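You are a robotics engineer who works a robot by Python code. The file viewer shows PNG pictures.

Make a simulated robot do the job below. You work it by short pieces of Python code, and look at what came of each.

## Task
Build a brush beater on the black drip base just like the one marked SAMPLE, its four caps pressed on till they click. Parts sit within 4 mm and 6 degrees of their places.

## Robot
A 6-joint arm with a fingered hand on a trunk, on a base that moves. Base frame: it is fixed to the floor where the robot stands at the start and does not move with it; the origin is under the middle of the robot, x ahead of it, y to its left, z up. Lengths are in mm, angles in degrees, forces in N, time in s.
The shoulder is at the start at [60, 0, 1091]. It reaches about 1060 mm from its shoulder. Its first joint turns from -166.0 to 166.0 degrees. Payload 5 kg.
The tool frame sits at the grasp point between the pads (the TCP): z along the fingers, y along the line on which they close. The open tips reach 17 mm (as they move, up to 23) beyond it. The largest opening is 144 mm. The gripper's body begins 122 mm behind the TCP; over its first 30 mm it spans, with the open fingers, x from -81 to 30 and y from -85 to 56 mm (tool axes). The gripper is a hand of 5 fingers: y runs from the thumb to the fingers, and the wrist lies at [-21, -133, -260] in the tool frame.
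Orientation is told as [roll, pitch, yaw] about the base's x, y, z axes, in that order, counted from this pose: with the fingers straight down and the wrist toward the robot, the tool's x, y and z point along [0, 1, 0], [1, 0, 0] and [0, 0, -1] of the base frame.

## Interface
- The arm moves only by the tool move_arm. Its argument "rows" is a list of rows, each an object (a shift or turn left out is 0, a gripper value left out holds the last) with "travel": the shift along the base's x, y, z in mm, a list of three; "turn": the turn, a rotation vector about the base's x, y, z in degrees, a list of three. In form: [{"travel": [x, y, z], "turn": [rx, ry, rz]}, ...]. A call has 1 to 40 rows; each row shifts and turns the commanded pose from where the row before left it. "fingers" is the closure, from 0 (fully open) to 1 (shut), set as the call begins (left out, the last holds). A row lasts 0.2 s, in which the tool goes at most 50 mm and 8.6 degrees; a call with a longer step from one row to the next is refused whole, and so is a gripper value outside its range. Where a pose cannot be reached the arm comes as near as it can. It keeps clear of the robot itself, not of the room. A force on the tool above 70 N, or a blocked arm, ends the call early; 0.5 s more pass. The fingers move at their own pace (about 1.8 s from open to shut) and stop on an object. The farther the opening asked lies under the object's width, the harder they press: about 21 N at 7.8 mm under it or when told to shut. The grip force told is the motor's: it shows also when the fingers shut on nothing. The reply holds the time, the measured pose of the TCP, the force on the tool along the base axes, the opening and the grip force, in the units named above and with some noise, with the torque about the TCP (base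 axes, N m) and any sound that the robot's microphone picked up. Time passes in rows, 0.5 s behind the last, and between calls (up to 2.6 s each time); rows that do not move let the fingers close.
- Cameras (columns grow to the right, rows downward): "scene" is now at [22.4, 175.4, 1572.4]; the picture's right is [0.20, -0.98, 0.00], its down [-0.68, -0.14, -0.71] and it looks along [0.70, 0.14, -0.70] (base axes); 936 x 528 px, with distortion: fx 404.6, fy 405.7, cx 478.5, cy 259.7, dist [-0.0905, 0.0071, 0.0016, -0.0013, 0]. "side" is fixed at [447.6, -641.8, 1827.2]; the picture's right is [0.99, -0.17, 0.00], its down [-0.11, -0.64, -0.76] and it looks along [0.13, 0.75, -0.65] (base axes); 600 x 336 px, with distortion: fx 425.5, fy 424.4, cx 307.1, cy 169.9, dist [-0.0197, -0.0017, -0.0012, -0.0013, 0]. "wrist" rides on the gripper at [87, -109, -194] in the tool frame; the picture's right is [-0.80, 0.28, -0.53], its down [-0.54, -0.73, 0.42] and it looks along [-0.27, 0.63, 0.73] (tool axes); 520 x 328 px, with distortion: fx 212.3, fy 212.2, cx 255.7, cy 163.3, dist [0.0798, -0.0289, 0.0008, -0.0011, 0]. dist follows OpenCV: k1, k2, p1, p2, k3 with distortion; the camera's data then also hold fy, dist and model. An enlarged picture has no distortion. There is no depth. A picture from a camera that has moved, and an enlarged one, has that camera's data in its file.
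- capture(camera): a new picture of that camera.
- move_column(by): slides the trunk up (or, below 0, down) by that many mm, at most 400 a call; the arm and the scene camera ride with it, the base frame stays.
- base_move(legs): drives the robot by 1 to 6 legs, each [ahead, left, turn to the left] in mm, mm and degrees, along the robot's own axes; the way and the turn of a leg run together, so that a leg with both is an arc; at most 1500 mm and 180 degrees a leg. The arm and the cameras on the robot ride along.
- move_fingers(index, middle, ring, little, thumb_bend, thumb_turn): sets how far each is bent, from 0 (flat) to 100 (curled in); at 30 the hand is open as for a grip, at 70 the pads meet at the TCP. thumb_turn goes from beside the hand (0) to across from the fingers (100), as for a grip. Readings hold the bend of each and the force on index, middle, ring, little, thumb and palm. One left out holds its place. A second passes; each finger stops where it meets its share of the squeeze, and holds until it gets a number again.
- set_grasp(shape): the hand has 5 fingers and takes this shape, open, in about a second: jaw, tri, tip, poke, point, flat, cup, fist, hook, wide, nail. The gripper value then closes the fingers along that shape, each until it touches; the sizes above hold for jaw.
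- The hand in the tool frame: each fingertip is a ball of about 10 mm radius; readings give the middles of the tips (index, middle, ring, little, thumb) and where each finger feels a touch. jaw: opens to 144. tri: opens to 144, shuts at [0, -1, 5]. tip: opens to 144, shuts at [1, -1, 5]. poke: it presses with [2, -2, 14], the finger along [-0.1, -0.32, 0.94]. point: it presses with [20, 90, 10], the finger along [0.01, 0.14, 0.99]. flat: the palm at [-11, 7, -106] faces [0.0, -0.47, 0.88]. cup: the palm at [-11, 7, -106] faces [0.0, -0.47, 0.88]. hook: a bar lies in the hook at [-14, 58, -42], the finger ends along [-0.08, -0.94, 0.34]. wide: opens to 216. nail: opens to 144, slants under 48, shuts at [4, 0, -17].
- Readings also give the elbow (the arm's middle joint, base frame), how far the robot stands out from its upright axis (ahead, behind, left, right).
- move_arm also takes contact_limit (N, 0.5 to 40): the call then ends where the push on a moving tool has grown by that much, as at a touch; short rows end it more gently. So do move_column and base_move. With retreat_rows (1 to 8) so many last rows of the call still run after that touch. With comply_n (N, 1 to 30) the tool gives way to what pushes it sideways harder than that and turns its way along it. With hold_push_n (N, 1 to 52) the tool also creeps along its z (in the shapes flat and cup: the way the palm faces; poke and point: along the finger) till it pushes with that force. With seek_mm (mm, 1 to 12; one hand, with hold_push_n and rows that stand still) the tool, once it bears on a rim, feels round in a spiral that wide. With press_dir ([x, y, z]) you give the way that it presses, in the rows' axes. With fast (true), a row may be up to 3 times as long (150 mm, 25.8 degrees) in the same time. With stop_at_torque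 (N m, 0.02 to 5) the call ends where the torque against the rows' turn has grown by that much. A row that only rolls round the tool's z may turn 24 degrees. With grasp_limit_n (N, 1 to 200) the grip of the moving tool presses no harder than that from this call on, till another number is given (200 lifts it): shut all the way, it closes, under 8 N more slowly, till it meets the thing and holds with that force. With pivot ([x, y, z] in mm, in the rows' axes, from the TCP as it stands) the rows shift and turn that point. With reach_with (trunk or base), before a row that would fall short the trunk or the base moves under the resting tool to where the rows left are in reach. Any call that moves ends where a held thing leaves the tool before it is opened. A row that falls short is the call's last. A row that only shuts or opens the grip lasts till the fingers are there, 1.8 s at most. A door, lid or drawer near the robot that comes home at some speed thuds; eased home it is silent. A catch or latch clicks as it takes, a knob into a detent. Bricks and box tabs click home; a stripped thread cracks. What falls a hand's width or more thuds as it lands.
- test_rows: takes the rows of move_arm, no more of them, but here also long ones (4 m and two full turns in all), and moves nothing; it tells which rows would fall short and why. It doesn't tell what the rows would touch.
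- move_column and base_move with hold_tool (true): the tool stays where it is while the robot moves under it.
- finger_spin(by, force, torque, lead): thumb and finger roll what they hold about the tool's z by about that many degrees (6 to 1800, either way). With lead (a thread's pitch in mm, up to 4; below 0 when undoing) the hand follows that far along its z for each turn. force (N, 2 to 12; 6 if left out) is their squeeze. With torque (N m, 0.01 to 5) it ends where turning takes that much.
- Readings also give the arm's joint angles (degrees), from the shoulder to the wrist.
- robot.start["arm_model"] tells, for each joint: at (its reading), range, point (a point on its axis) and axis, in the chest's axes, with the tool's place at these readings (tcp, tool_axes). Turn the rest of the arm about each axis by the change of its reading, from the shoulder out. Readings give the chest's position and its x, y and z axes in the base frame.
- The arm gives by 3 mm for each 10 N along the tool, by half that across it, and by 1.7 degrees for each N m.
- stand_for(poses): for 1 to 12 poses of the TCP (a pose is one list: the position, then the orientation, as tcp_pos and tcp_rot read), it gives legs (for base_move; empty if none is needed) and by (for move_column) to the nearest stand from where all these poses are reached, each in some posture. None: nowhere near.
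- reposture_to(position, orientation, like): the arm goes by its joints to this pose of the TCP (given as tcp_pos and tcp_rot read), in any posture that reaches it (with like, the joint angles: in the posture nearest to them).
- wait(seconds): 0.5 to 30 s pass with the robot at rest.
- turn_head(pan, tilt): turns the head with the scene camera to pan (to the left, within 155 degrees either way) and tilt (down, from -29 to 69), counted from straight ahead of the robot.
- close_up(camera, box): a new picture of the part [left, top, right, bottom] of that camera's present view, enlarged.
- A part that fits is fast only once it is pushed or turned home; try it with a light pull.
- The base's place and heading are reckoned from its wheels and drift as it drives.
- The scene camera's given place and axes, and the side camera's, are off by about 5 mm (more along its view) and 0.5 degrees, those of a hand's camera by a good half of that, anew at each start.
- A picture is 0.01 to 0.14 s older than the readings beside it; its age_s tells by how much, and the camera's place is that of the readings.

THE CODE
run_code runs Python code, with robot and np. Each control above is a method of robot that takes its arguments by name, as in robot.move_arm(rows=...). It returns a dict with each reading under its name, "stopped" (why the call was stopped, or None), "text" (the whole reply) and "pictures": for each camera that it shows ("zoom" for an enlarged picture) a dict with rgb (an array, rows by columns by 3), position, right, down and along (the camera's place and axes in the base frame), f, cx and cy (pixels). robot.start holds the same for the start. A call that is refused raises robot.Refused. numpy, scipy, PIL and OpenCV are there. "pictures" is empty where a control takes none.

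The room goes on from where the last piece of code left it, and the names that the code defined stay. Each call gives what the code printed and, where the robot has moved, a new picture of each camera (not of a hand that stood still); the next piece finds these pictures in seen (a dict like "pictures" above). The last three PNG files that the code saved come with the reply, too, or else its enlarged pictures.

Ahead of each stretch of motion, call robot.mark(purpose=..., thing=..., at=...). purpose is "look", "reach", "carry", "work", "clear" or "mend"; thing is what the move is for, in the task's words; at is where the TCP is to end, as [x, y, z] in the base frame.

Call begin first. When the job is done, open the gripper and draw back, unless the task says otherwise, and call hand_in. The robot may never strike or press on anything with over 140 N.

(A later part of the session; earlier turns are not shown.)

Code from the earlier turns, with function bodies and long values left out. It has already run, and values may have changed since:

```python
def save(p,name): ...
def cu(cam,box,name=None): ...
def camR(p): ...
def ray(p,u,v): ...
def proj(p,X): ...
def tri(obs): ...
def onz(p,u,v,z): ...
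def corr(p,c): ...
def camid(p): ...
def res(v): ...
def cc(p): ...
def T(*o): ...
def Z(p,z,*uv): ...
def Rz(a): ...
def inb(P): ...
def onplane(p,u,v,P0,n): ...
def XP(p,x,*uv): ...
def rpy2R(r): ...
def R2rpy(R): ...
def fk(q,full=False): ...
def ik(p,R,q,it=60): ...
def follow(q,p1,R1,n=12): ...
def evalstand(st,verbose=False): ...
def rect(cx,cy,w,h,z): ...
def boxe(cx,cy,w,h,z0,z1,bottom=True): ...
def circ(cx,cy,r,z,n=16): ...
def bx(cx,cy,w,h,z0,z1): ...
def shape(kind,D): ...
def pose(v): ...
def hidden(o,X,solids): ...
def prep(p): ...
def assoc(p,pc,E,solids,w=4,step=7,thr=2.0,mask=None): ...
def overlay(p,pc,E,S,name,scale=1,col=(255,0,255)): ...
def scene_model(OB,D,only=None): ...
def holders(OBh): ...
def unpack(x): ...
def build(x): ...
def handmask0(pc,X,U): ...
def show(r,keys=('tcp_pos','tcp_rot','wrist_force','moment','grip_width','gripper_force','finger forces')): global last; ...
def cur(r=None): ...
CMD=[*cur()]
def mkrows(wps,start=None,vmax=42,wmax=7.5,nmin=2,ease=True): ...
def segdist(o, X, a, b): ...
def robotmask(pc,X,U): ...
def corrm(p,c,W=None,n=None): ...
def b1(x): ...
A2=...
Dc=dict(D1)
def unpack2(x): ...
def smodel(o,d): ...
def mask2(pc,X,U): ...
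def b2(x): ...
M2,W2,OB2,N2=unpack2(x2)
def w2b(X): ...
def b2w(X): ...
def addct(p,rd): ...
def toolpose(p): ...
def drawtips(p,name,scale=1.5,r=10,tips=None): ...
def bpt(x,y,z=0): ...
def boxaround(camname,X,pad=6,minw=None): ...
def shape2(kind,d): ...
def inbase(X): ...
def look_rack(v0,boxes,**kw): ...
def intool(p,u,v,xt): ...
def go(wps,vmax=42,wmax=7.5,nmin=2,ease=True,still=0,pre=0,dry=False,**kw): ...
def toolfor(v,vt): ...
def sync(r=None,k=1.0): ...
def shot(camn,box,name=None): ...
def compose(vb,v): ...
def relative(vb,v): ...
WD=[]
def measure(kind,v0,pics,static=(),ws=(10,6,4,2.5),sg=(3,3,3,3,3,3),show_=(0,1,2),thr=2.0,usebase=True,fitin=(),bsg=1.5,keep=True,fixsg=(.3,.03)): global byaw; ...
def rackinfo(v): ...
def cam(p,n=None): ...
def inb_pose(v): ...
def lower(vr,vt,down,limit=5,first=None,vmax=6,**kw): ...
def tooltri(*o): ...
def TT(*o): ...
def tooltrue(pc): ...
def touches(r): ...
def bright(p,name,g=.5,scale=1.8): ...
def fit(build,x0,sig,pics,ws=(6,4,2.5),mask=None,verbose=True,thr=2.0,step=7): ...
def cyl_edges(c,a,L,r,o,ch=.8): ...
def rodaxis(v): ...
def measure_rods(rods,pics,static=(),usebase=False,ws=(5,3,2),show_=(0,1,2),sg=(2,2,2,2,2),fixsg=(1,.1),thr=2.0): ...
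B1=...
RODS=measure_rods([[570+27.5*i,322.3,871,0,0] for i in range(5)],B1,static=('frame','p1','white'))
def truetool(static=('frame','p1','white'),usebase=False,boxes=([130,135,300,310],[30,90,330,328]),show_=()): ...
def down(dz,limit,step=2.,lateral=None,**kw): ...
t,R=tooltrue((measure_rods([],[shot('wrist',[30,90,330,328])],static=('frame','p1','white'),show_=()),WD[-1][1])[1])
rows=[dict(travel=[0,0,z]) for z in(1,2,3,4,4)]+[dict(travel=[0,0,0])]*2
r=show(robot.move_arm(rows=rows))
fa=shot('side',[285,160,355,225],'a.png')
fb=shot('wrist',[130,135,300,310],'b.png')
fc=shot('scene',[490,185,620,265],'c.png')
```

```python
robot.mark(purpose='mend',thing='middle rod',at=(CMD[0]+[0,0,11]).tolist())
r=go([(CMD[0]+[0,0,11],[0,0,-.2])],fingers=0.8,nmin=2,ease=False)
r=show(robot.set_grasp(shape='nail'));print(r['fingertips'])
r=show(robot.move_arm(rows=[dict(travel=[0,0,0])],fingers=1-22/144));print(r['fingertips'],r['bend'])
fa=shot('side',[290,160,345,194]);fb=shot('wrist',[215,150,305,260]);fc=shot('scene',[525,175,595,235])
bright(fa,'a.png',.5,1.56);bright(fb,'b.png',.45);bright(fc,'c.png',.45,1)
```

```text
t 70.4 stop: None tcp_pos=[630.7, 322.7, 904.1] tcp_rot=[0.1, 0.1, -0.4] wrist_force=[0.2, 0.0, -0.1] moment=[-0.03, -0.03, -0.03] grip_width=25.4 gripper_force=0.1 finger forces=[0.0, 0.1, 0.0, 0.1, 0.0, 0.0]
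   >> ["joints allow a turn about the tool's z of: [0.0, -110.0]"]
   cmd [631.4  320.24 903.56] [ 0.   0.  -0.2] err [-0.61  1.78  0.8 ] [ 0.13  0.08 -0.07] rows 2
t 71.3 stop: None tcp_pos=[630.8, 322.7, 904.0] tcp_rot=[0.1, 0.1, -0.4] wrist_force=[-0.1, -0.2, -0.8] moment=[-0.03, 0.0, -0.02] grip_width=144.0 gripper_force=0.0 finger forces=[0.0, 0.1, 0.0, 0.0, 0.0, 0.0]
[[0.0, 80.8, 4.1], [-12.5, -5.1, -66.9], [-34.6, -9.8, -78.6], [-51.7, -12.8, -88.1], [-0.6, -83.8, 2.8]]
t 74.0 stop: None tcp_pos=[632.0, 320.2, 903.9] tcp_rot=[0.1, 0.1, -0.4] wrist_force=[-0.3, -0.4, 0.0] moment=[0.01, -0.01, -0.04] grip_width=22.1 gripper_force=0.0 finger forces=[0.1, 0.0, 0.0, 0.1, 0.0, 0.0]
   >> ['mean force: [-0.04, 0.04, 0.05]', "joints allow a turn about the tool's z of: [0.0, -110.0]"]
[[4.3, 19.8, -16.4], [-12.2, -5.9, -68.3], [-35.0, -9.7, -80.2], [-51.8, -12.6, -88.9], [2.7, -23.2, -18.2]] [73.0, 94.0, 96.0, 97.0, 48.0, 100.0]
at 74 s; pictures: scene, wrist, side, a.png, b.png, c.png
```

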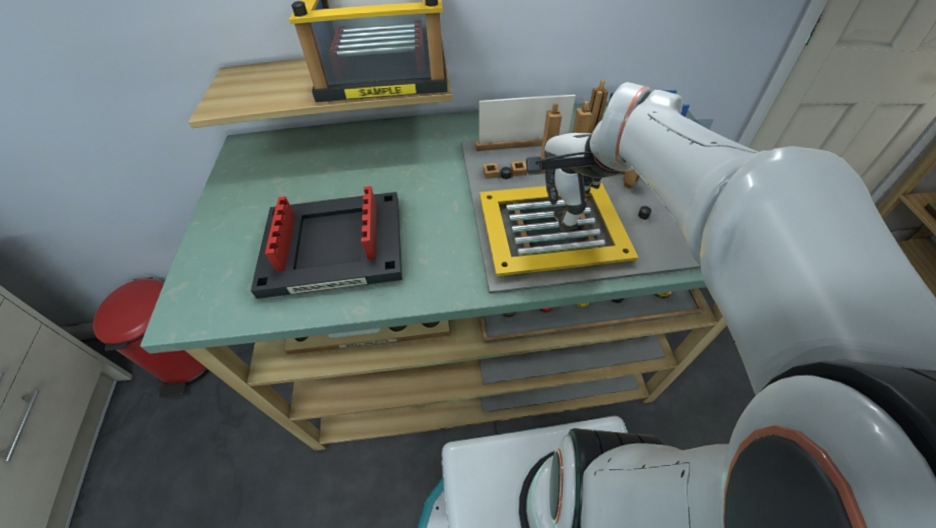

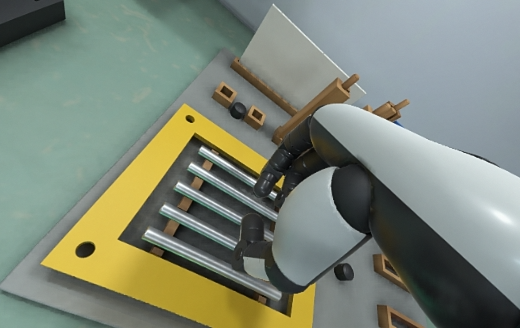

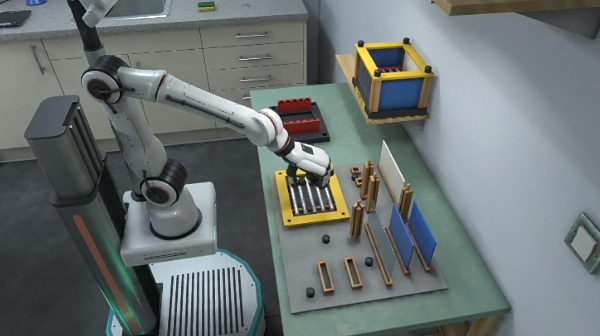

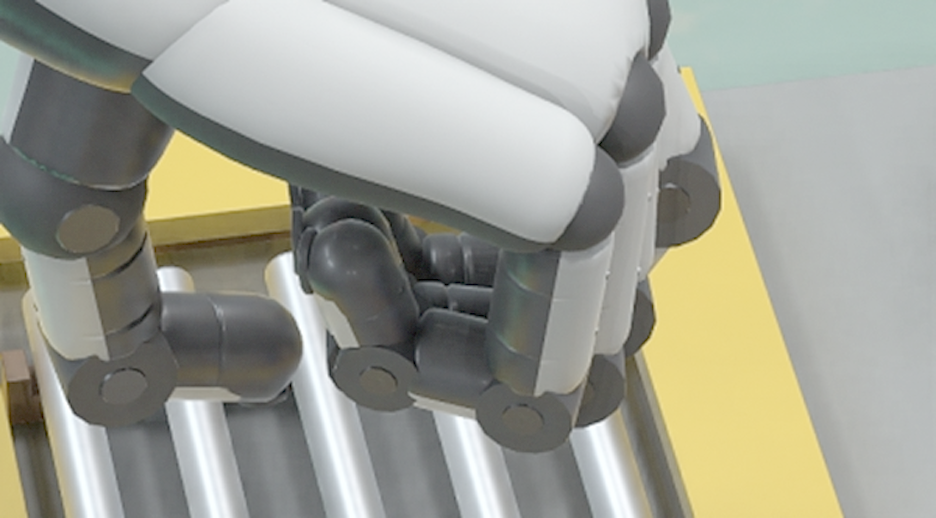

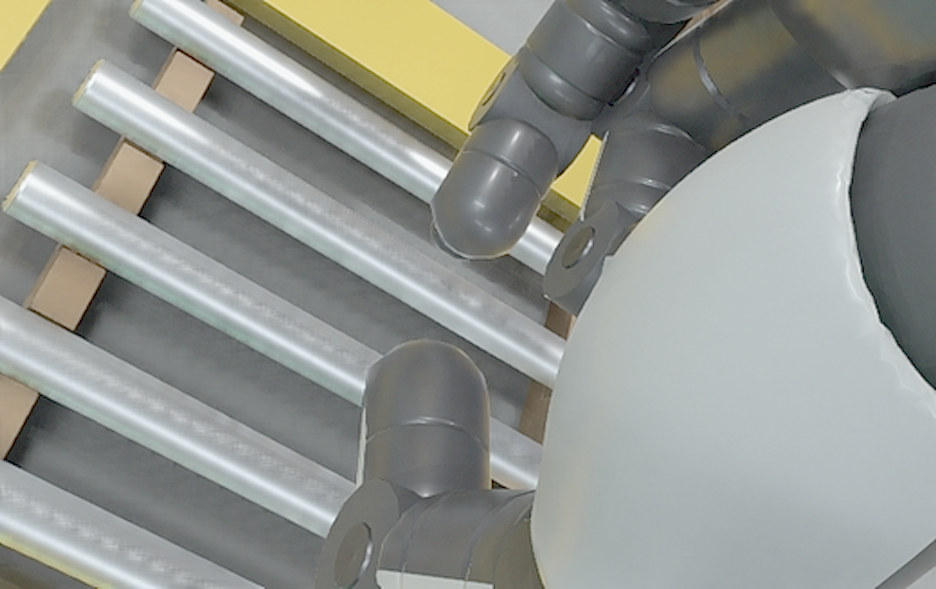

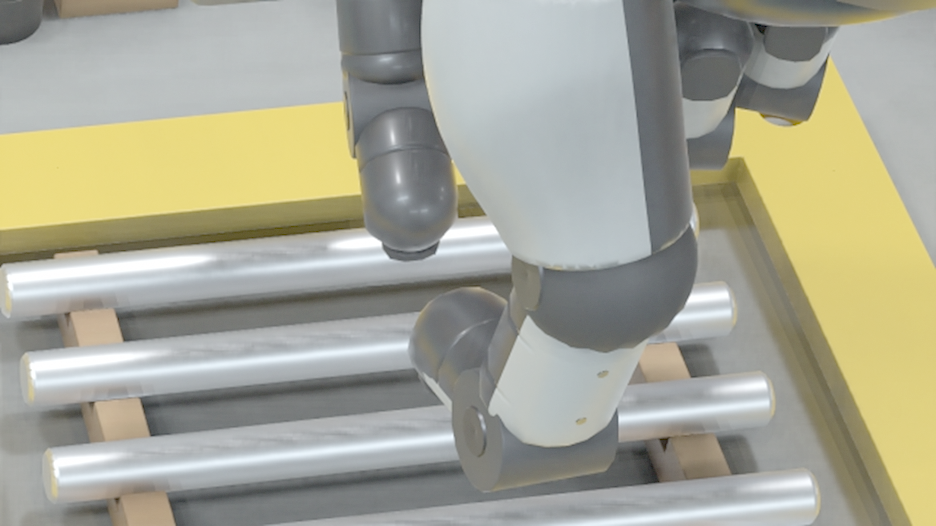

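```python
print('thumb IP +x',tooltri((fb,352/1.8,556/1.8),(fc,476,433)),' -x',[intool(fa,124/1.56,385/1.56,x) for x in(-15,-20)])
print('thumb tip',tooltri((fb,426/1.8,402/1.8),(fc,463,339),(fa,250/1.56,347/1.56)))
print('index DIP +x',tooltri((fb,491/1.8,90/1.8),(fc,347,108)),'tip',tooltri((fb,487/1.8,205/1.8),(fc,409,204)))
print('index nail edge',tooltri((fb,440/1.8,248/1.8),(fc,390,258)),tooltri((fb,470/1.8,262/1.8),(fc,420,259)))
print('thumb nail',[intool(fa,288/1.56,398/1.56,x) for x in(-4,2)],[intool(fa,228/1.56,404/1.56,x) for x in(-8,-2)])
print('thumb IP bottom',[intool(fa,120/1.56,426/1.56,x) for x in(-15,-20)])
print('little DIP,PIP',intool(fa,378/1.56,380/1.56,-62),intool(fa,522/1.56,417/1.56,-66))
```

```text
thumb IP +x [ 12.05 -55.44 -25.94   0.49]  -x [array([-15.  , -52.78, -28.8 ]), array([-20.  , -53.44, -33.53])]
thumb tip [  4.32 -23.63 -17.73   0.78]
index DIP +x [ 15.1   37.32 -26.46   0.68] tip [  2.81  22.3  -12.71   0.34]
index nail edge [ 10.05   7.58 -12.49   0.79] [ 2.12 10.13 -9.32  1.4 ]
thumb nail [array([ -4.  , -17.35,  -9.49]), array([  2.  , -16.35,  -3.77])] [array([ -8.  , -30.48, -13.56]), array([ -2.  , -29.56,  -7.84])]
thumb IP bottom [array([-15.  , -53.79, -17.55]), array([-20.  , -54.44, -22.34])]
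little DIP,PIP [-62.    -9.37 -66.85] [-66.    18.5  -56.37]
at 74 s; pictures: none, as the robot has not moved
```

```python
t,R=truetool()
Rg=rpy2R([0,4,-.2]);RODT=np.array([3.5,-1.05,-6.6])
tg=w2b(RODS[2,:3])-Rg@RODT;print(tg)
robot.mark(purpose='reach',thing='middle rod',at=tg.tolist())
r=go([(tg+[0,0,13],Rg)],fingers=1-5.5/144,vmax=10,wmax=2,still=1);print(r['fingertips'])
B2=[shot('wrist',[130,135,300,310]),shot('scene',[470,175,640,280]),shot('side',[275,160,355,225]),shot('wrist',[30,90,330,328])]
RODS=measure_rods(RODS,B2,static=('frame','p1','white'),show_=())
t,R=tooltrue(WD[-1][1]);CMD[:]=[w2b(t),R];print(t,R2rpy(R),'rod in tool',(RODS[2,:3]-t)@R)
fa=shot('side',[290,170,345,204]);fb=shot('wrist',[215,150,305,260]);fc=shot('scene',[525,185,595,245])
bright(fa,'a.png',.5,1.56);bright(fb,'b.png',.45);bright(fc,'c.png',.45,1)
```

```text
n [183, 243] med [0.1, 0.1]
[] 
sd  {'wrist': array([-0.26, -0.22,  0.38, -0.14, -0.01,  0.08])}
true tool (world) [626.22 321.92 903.79] [ 0.03  0.   -0.33]  cmd (world) [626.13 321.25 903.71]
[631.32 318.88 864.67]
t 75.5 stop: None tcp_pos=[631.6, 318.8, 877.9] tcp_rot=[0.2, 3.7, -0.3] wrist_force=[-0.2, -1.0, 0.6] moment=[0.0, 0.01, 0.01] grip_width=6.0 gripper_force=0.0 finger forces=[0.1, 0.1, 0.0, 0.0, 0.0, 0.0]
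   >> ["joints allow a turn about the tool's z of: [0.0, -110.0]"]
   cmd [631.32 318.88 877.67] [ 0.   4.  -0.2] err [ 0.36 -0.2   0.24] [ 0.18 -0.26 -0.16] rows 6
[[5.1, 12.4, -15.7], [-12.2, -5.9, -68.3], [-33.9, -10.0, -79.0], [-52.1, -12.0, -88.2], [3.3, -14.1, -17.6]]
n [365, 890, 523, 383] med [0.1, 0.11, 0.11, 0.1]
[[570.66 323.06 871.23   0.    -0.13]
 [596.68 323.03 871.34  -0.06  -0.19]
 [625.11 323.24 871.21  -0.28  -0.02]
 [653.09 322.88 871.28  -0.15  -0.25]
 [680.62 322.74 871.2   -0.24  -0.36]] 
sd [0.3  0.24 0.36 0.38 0.33] {'scene': array([ 0.42,  0.28, -0.06, -0.01,  0.03, -0.02]), 'side': array([ 0.13,  0.41, -0.16, -0.01,  0.  , -0.  ]), 'wrist': array([-0.22, -0.04, -0.78, -0.07, -0.1 ,  0.06])}
[626.9  320.35 877.32] [ 0.09  3.69 -0.35] rod in tool [ 2.87 -1.41  6.22]
at 76 s; pictures: scene, wrist, side, a.png, b.png, c.png
```

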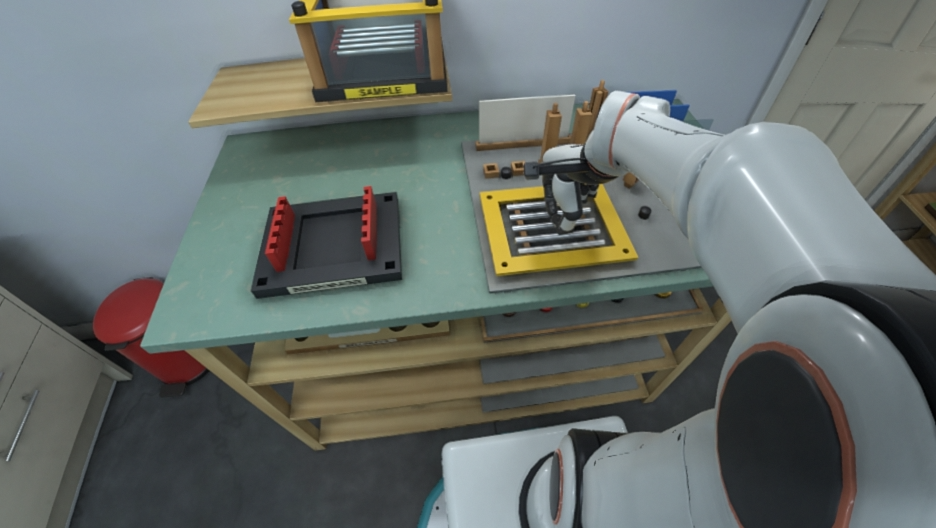

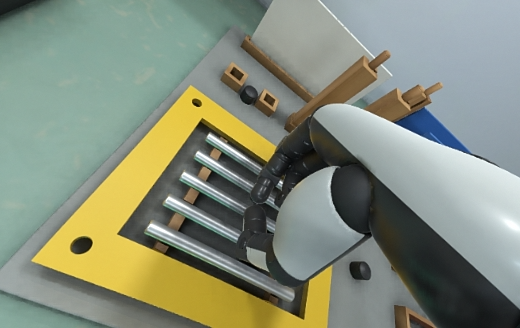

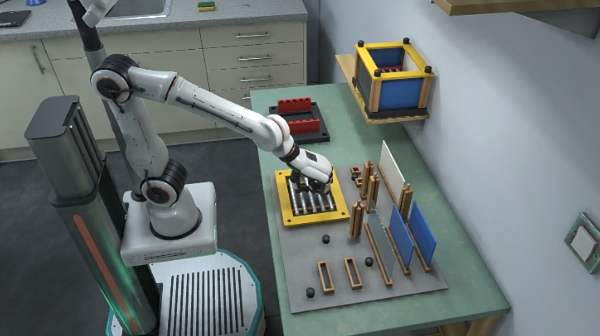

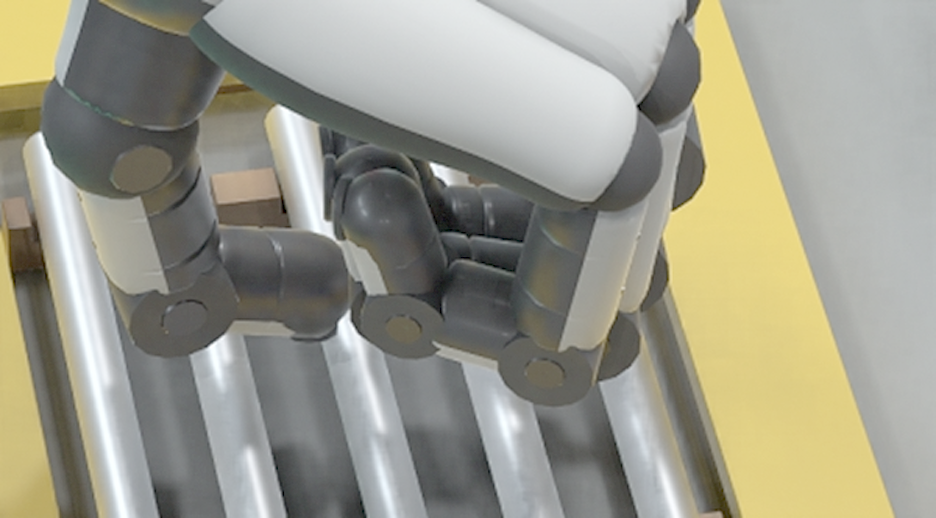

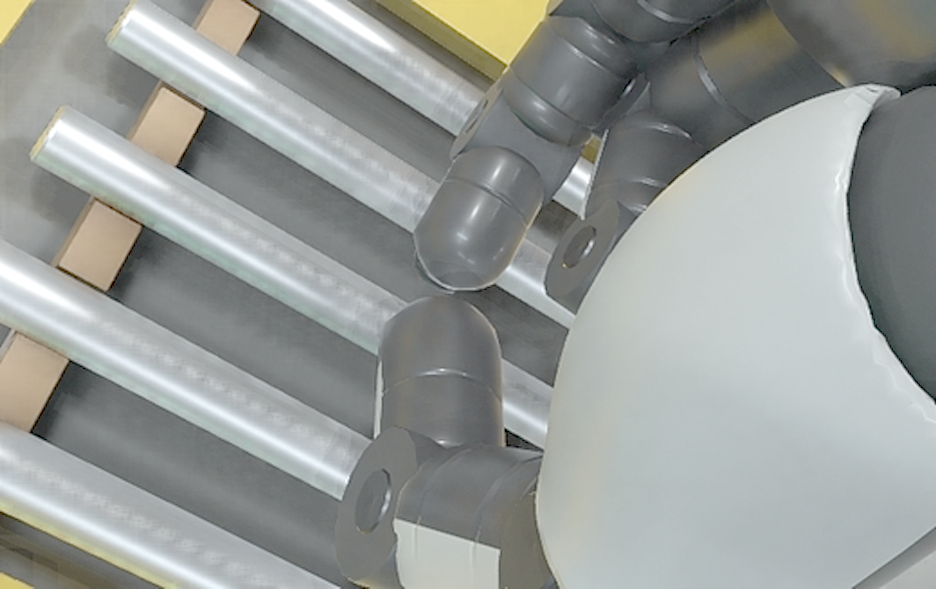

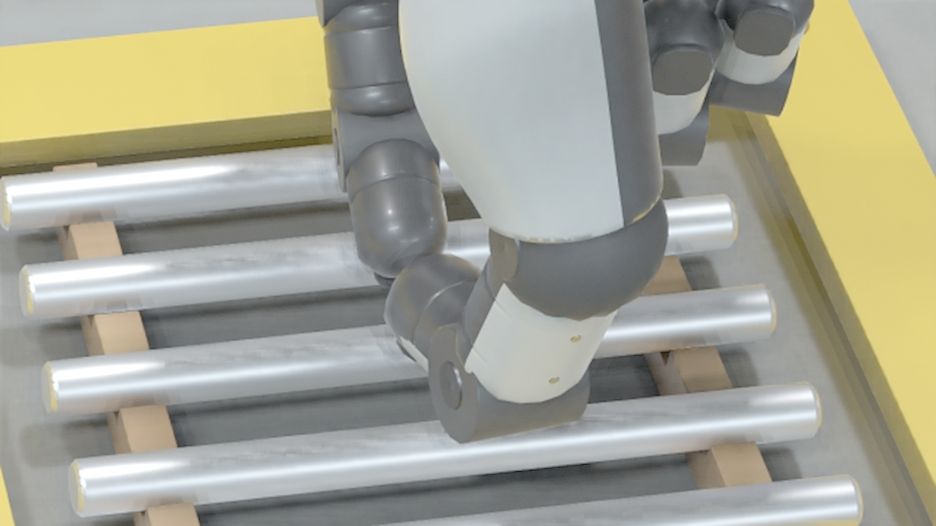

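```python
r=down(15,5,step=1.5,lateral=(CMD[0]+[-2,-.8,-2],CMD[1]));print(r['fingertips'])
t,R=tooltrue((measure_rods([],[shot('wrist',[30,90,330,328])],static=('frame','p1','white'),show_=()),WD[-1][1])[1]);print(t,'rod in tool',(RODS[2,:3]-t)@R)
fa=shot('side',[290,170,345,204]);fb=shot('wrist',[215,150,305,260]);fc=shot('scene',[525,185,595,245])
bright(fa,'a.png',.5,1.56);bright(fb,'b.png',.45);bright(fc,'c.png',.45,1)
```

```text
t 77.9 stop: stopped in row 9: the force on the tool changed by as much as was asked; the commanded pose now lies on the row's line, as far along as the tool got tcp_pos=[630.6, 318.3, 870.2] tcp_rot=[0.2, 3.5, -0.3] wrist_force=[-0.6, 0.5, 2.4] moment=[0.01, -0.11, 0.0] grip_width=5.9 gripper_force=0.0 finger forces=[2.5, 0.1, 0.0, 0.0, 0.0, 0.1]
   >> ['touch: [[3.9, 27.0, -10.4], -, -, -, -]', "joints allow a turn about the tool's z of: [0.0, -110.0]", "stopped in row 9: the force on the tool changed by as much as was asked; the commanded pose now lies on the row's line, as far along as the tool got"]
   now [629.99 319.07 869.16] err [ 0.01 -1.15  0.  ]
[[4.9, 13.1, -15.9], [-11.3, -5.9, -66.7], [-34.7, -10.5, -77.7], [-52.2, -12.3, -87.1], [3.3, -14.1, -17.6]]
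n [217] med [0.06]
[] 
sd  {'wrist': array([ 0.22, -0.12,  0.84, -0.08, -0.07, -0.  ])}
[624.8  319.12 869.11] rod in tool [ 4.13  0.16 -2.1 ]
at 78 s; pictures: scene, wrist, side, a.png, b.png, c.png
```

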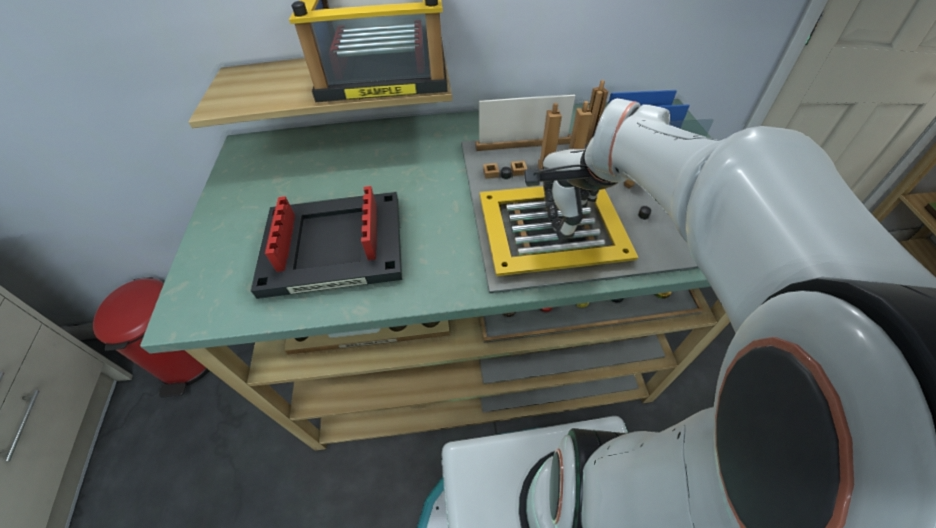

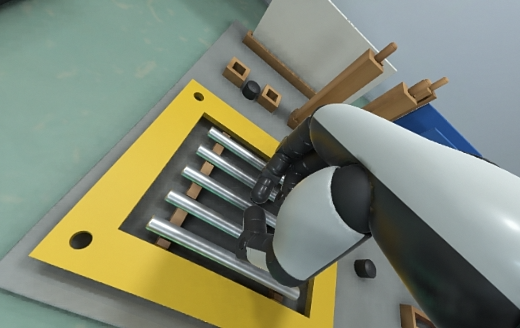

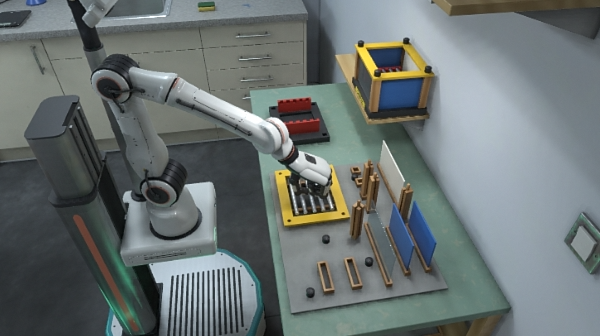

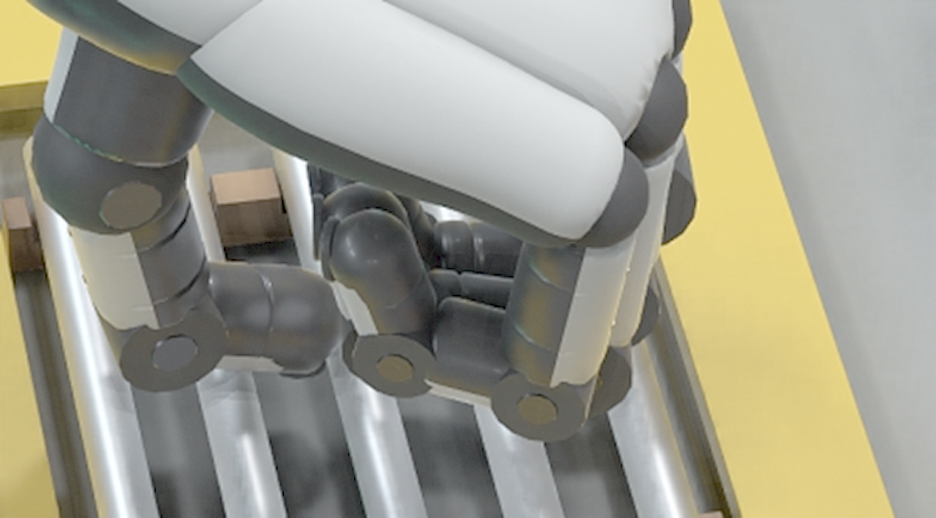

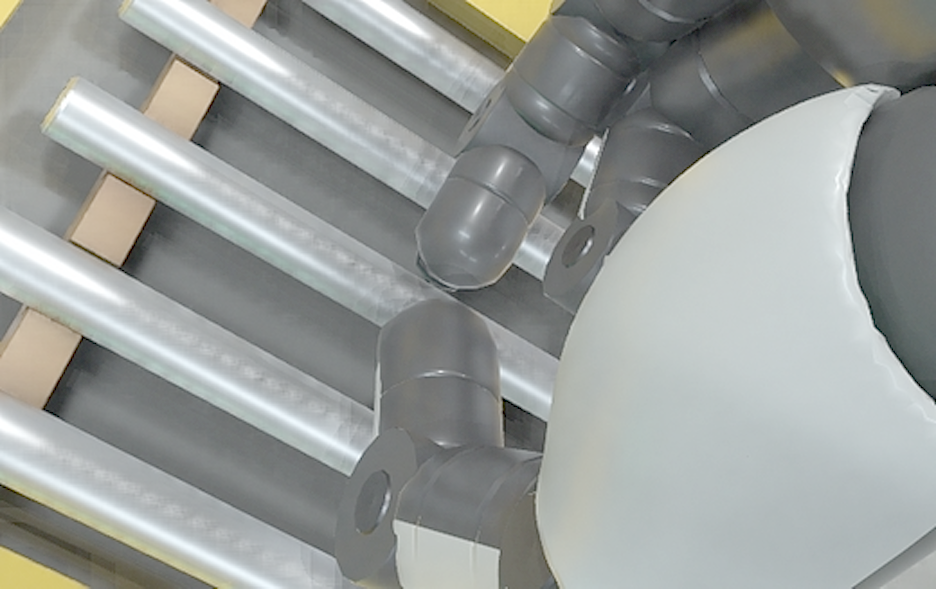

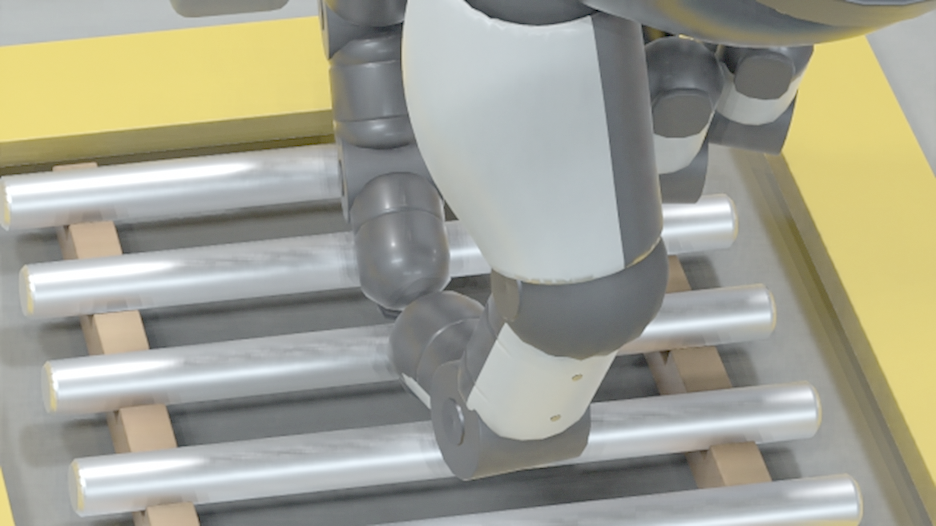

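```python
CMD[:]=[w2b(t),R];Rg=rpy2R([0,0,-.2])
tg=w2b(RODS[2,:3])-Rg@np.array([4,-.1,-2.6])
r=down(4,3.5,step=1,lateral=(tg,Rg));print(r['fingertips'])
t,R=tooltrue((measure_rods([],[shot('wrist',[30,90,330,328])],static=('frame','p1','white'),show_=()),WD[-1][1])[1]);print(t,'rod in tool',(RODS[2,:3]-t)@R)
fa=shot('side',[290,170,345,204]);fb=shot('wrist',[215,150,305,260])
bright(fa,'a.png',.5,1.56);bright(fb,'b.png',.45)
```

```text
t 79.4 stop: stopped in row 5: the force on the tool changed by as much as was asked; the commanded pose now lies on the row's line, as far along as the tool got tcp_pos=[631.1, 316.6, 869.0] tcp_rot=[-0.3, 0.0, 0.2] wrist_force=[-1.0, -0.2, 2.2] moment=[0.0, -0.03, -0.04] grip_width=5.2 gripper_force=0.1 finger forces=[2.1, 0.0, 0.1, 0.1, 0.0, 0.1]
   >> ['touch: [[3.1, 26.5, -8.9], -, -, -, -]', "joints allow a turn about the tool's z of: [0.0, 0.0]", "stopped in row 5: the force on the tool changed by as much as was asked; the commanded pose now lies on the row's line, as far along as the tool got"]
   now [630.29 318.76 868.6 ] err [ 0.89 -1.38  0.  ]
[[4.2, 12.7, -15.4], [-12.1, -4.9, -67.1], [-34.7, -10.5, -77.7], [-52.2, -12.3, -87.1], [3.3, -14.1, -17.6]]
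n [251] med [0.08]
[] 
sd  {'wrist': array([-0.67, -0.98, -0.07, -0.04, -0.05, -0.08])}
[625.52 318.91 868.18] rod in tool [ 4.31 -0.4  -3.06]
at 79 s; pictures: scene, wrist, side, a.png, b.png
```

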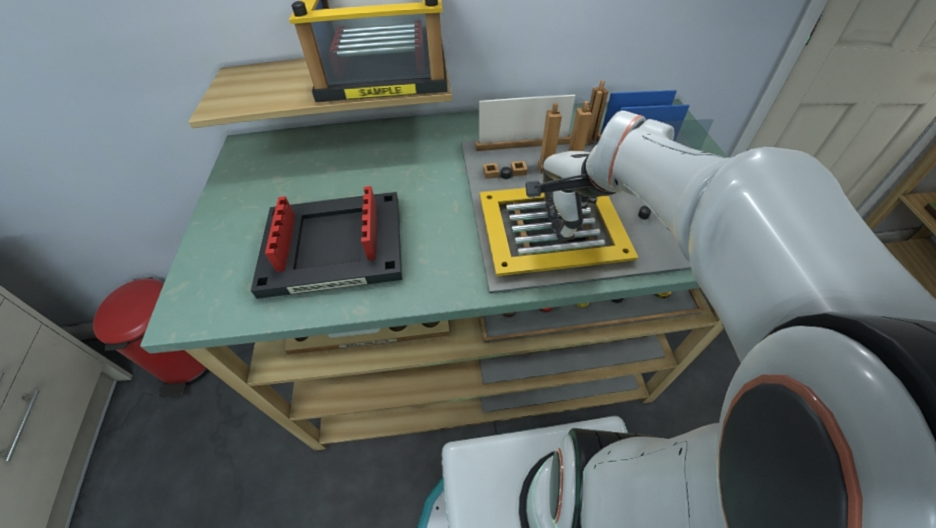

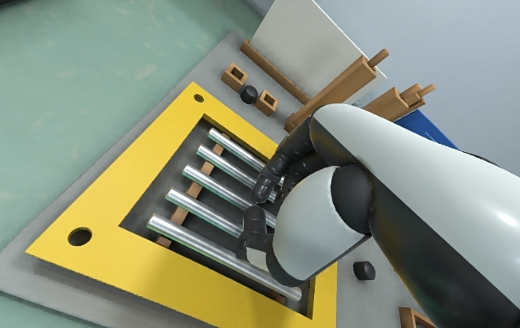

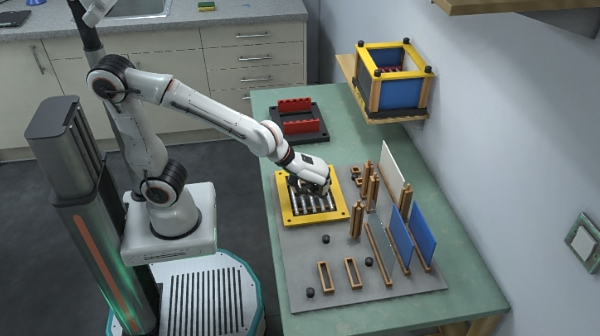

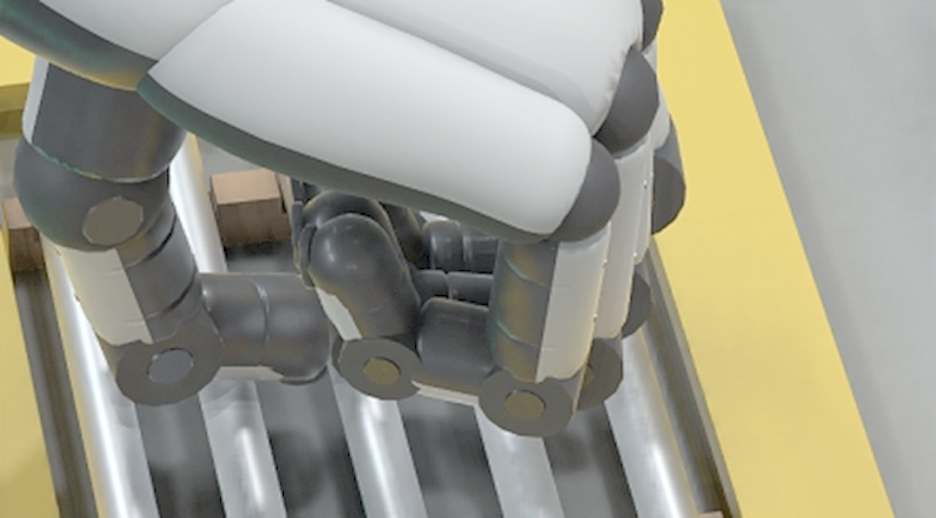

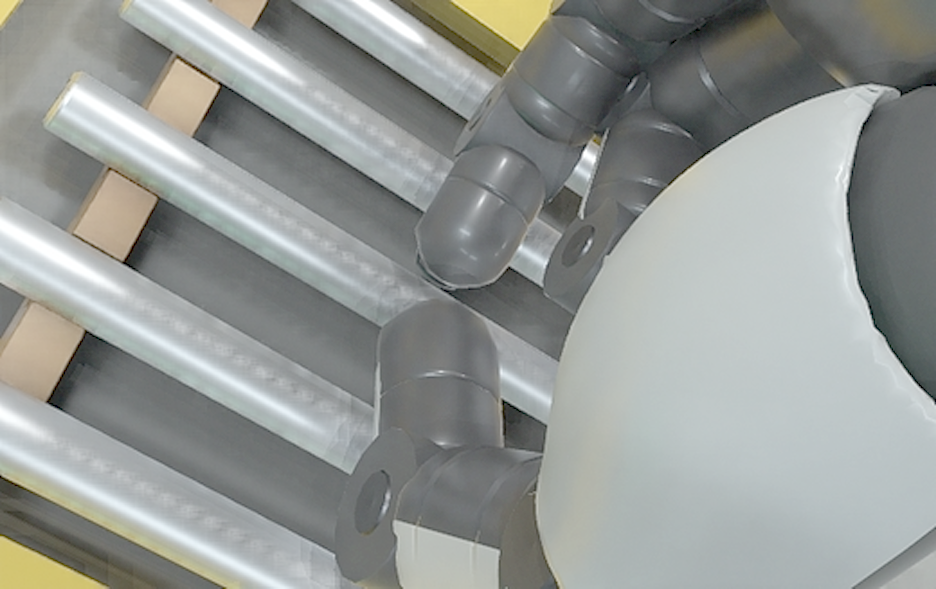

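```python
r=show(robot.move_arm(rows=[dict(travel=[0,0,0])]*3,hold_push_n=5));print(r['fingertips']);print(sync(r,0)[0])
r=show(robot.move_arm(rows=[dict(travel=[0,0,0])]*4,fingers=1.0,grasp_limit_n=7,hold_push_n=5));print(r['fingertips']);print(sync(r,0)[0])
t,R=tooltrue((measure_rods([],[shot('wrist',[30,90,330,328])],static=('frame','p1','white'),show_=()),WD[-1][1])[1]);print(t,'rod in tool',(RODS[2,:3]-t)@R)
fa=shot('side',[290,170,345,204]);fb=shot('wrist',[215,150,305,260])
bright(fa,'a.png',.5,1.56);bright(fb,'b.png',.45)
```

```text
t 80.1 stop: None tcp_pos=[630.5, 317.9, 867.8] tcp_rot=[-0.3, 0.0, 0.2] wrist_force=[0.0, -0.7, 4.7] moment=[0.03, -0.04, 0.0] grip_width=6.1 gripper_force=0.2 finger forces=[2.9, 0.0, 0.0, 0.0, 1.6, 0.0]
   >> ['mean force: [-0.15, -0.75, 3.21]', 'touch: [[4.1, 26.6, -10.5], -, -, -, [1.7, -25.3, -10.3]]', "joints allow a turn about the tool's z of: [0.0, 0.0]"]
[[4.6, 12.9, -15.8], [-12.1, -4.9, -67.1], [-34.7, -10.5, -77.7], [-52.2, -12.3, -87.1], [3.3, -14.1, -17.6]]
[630.27 317.74 868.24]
t 81.5 stop: None tcp_pos=[630.5, 317.8, 867.9] tcp_rot=[-0.2, 0.5, 0.1] wrist_force=[1.1, 0.4, 4.3] moment=[0.02, -0.07, 0.02] grip_width=4.5 gripper_force=4.9 finger forces=[7.7, 0.0, 0.1, 0.1, 5.0, 0.1]
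   >> ['mean force: [0.66, -0.4, 4.63]', 'touch: [[0.1, 9.3, -7.9], -, -, -, [-2.4, -6.0, -7.3]]', "joints allow a turn about the tool's z of: [0.0, 0.0]"]
[[5.1, 11.1, -15.8], [-12.2, -4.1, -77.3], [-35.1, -9.4, -87.0], [-52.0, -9.5, -96.2], [3.5, -12.0, -18.0]]
[630.62 317.8  867.88]
n [249] med [0.09]
[] 
sd  {'wrist': array([-0.31, -0.45, -0.26, -0.11, -0.  ,  0.03])}
[625.4  319.03 867.67] rod in tool [ 4.2  -0.3  -3.56]
at 82 s; pictures: scene, wrist, side, a.png, b.png
```

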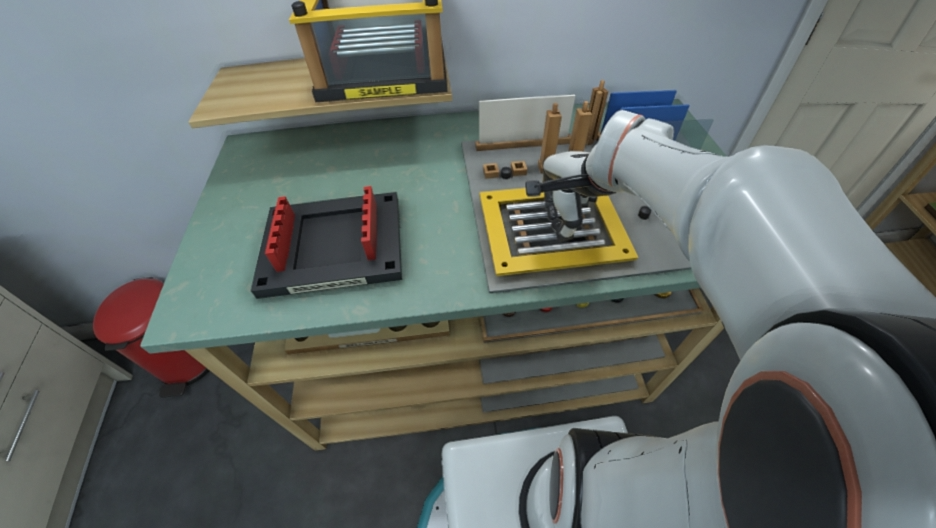

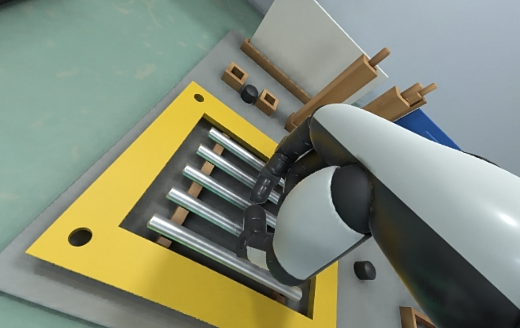

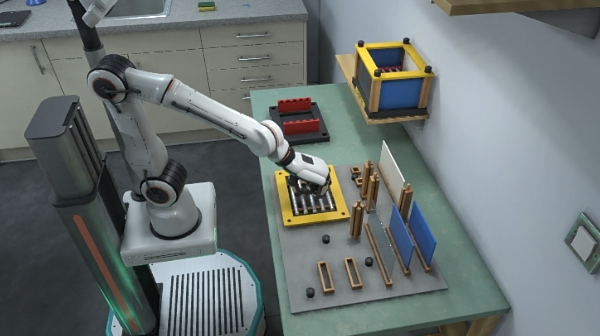

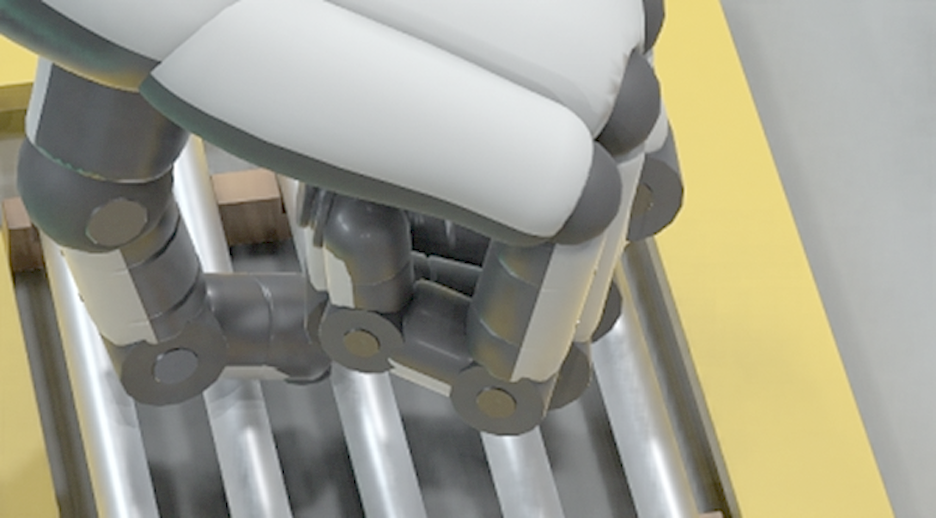

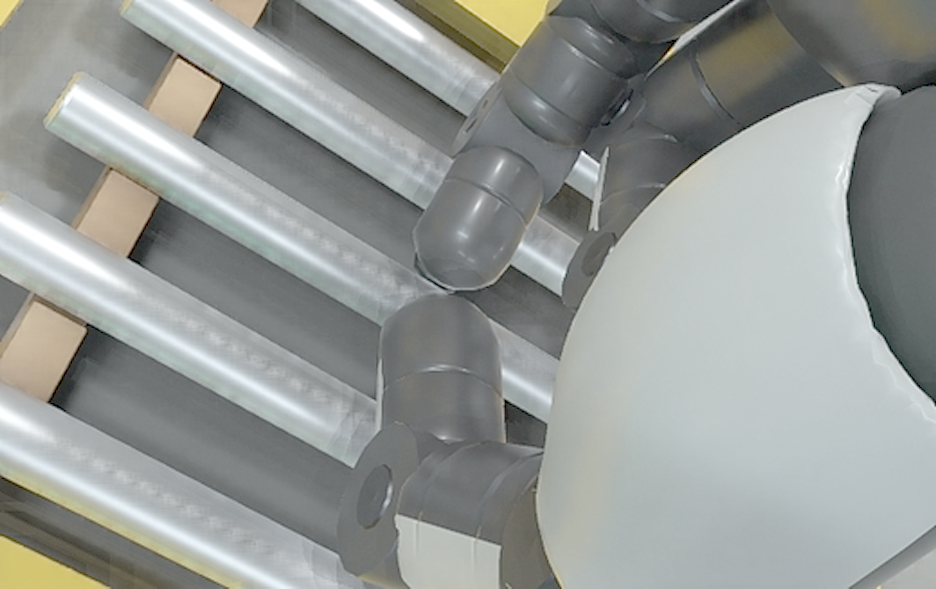

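```python
sync();robot.mark(purpose='carry',thing='middle rod',at=(CMD[0]+[0,0,16]).tolist())
rows=[dict(travel=[0,0,z]) for z in(2,4,5,5)]+[dict(travel=[0,0,0])]*2
r=show(robot.move_arm(rows=rows));print(r['fingertips']);print(sync(r)[0])
fa=shot('side',[285,160,355,225],'a.png');fb=shot('wrist',[130,135,300,310],'b.png');fc=shot('scene',[490,185,620,265],'c.png')
```

```text
t 82.7 stop: stopped in row 4: the held thing left the tool; the commanded pose is now the measured one tcp_pos=[629.5, 318.6, 872.9] tcp_rot=[-0.3, 0.5, 0.2] wrist_force=[-0.1, 0.3, -1.4] moment=[0.01, 0.02, 0.01] grip_width=0.0 gripper_force=7.4 finger forces=[0.0, 0.0, 0.0, 0.1, 0.0, 0.0]
   >> ["joints allow a turn about the tool's z of: [0.0, 0.0]", 'stopped in row 4: the held thing left the tool; the commanded pose is now the measured one']
[[4.7, 8.5, -17.0], [-12.3, -2.5, -81.4], [-35.9, -6.7, -92.5], [-52.9, -8.9, -99.0], [3.2, -9.6, -19.3]]
[629.78 318.38 872.14]
at 83 s; pictures: scene, wrist, side, a.png, b.png, c.png
```

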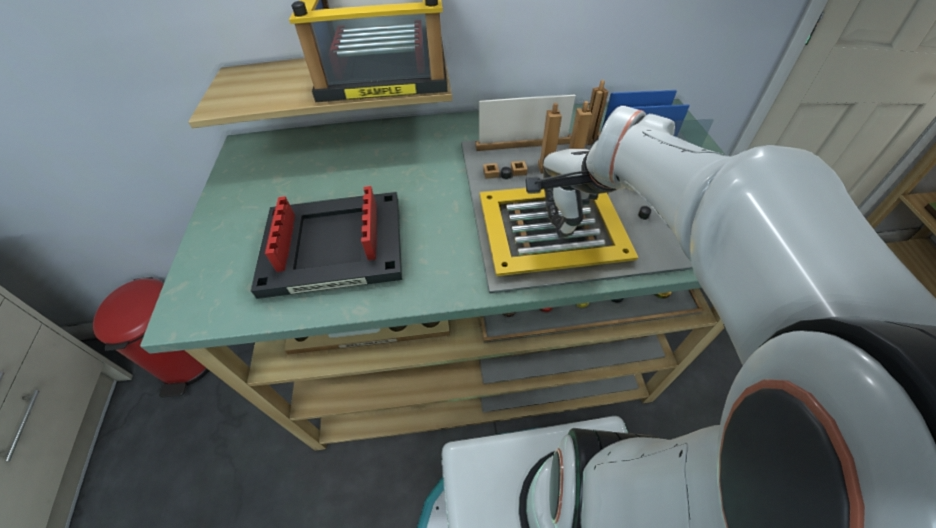

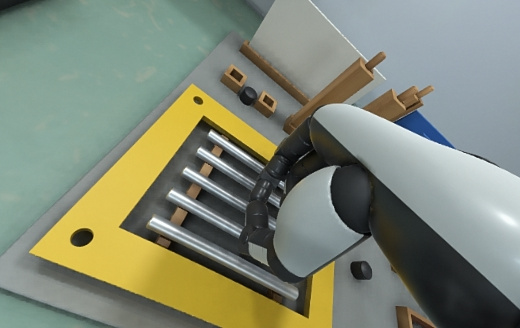

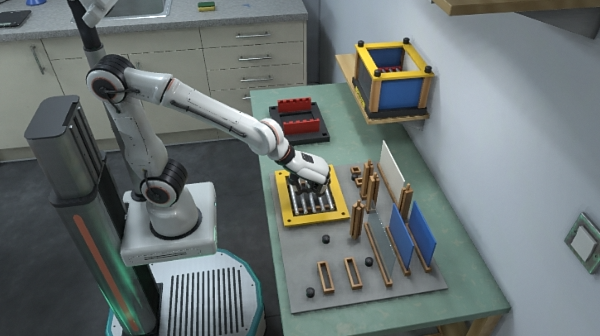

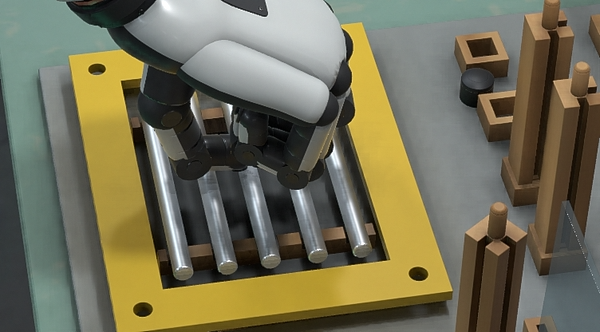

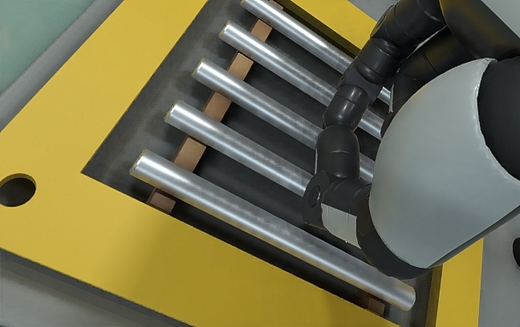

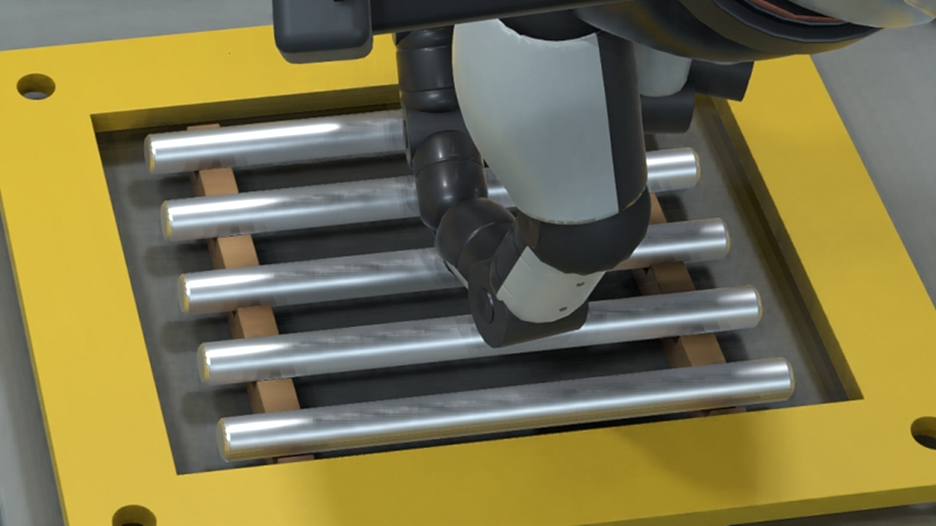

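```python
Es,Ss=smodel({k:OB2[k] for k in('frame',)},Dc)
pp=[B1[0],B1[1],B1[2],B1[3],A2[1]];cs=[(p['cam'],p['shot']) for p in pp];ucs=sorted(set(cs))
rodS=[(np.array([570.6+27.5*i,322.8,871.3]),np.eye(3),np.array([bx(0,0,9.5,158,-4.7,4.7),bx(0,0,12,158,-2,2),bx(0,0,4,158,-6,6)])) for i in range(5)]
def bc_(x):
    zc,w,yy,wy,x0,y0=x[:6];e=[]
    for s in(-1,1):
        for k in range(4): e+=rect(x0-55+27.5*(k+.5),y0+s*yy,27.5-w,wy,zc)
    return np.concatenate([Es,np.array(e)]),Ss+rodS,[cam(p,x[6+6*ucs.index(c):][:6]) for p,c in zip(pp,cs)]
x,sd=fit(bc_,np.r_[869,15,58.5,10.5,625.6,322.8,np.zeros(6*len(ucs))],np.r_[[3]*6,([1]*3+[.1]*3)*len(ucs)],pp,ws=(7,5,3,2),mask=robotmask,step=4)
print(x[:6],sd[:6]);E,S,cams=bc_(x);overlay(pp[0],cams[0],E,S,'a.png',1.8);overlay(pp[1],cams[1],E,S,'b.png')
B2=[shot('wrist',[130,135,300,310]),shot('scene',[470,175,640,280]),shot('side',[275,160,355,225]),shot('wrist',[30,90,330,328])]
RODS=measure_rods(RODS,B2,static=('frame','p1','white'),show_=())
```

```text
n [355, 947, 509, 385, 1232] med [0.11, 0.07, 0.09, 0.12, 0.07]
[870.22  14.15  59.94   9.92 625.15 322.84] [0.13 0.24 0.04 0.08 0.14 0.05]
n [392, 801, 487, 421] med [0.08, 0.11, 0.1, 0.11]
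[[570.69 323.06 871.21   0.04  -0.09]
 [597.76 323.1  871.23  -0.04  -0.22]
 [624.26 323.44 871.23  -0.09  -0.18]
 [653.06 322.96 871.3   -0.16  -0.22]
 [680.54 322.81 871.24  -0.14  -0.25]] 
sd [0.41 0.27 0.52 0.49 0.44] {'scene': array([ 0.44,  0.22, -0.18, -0.01,  0.02, -0.01]), 'side': array([ 0.17,  0.51, -0.24, -0.01,  0.  , -0.  ]), 'wrist': array([-0.5 , -0.65,  1.48, -0.04, -0.06,  0.05])}
at 83 s; pictures: a.png, b.png
```

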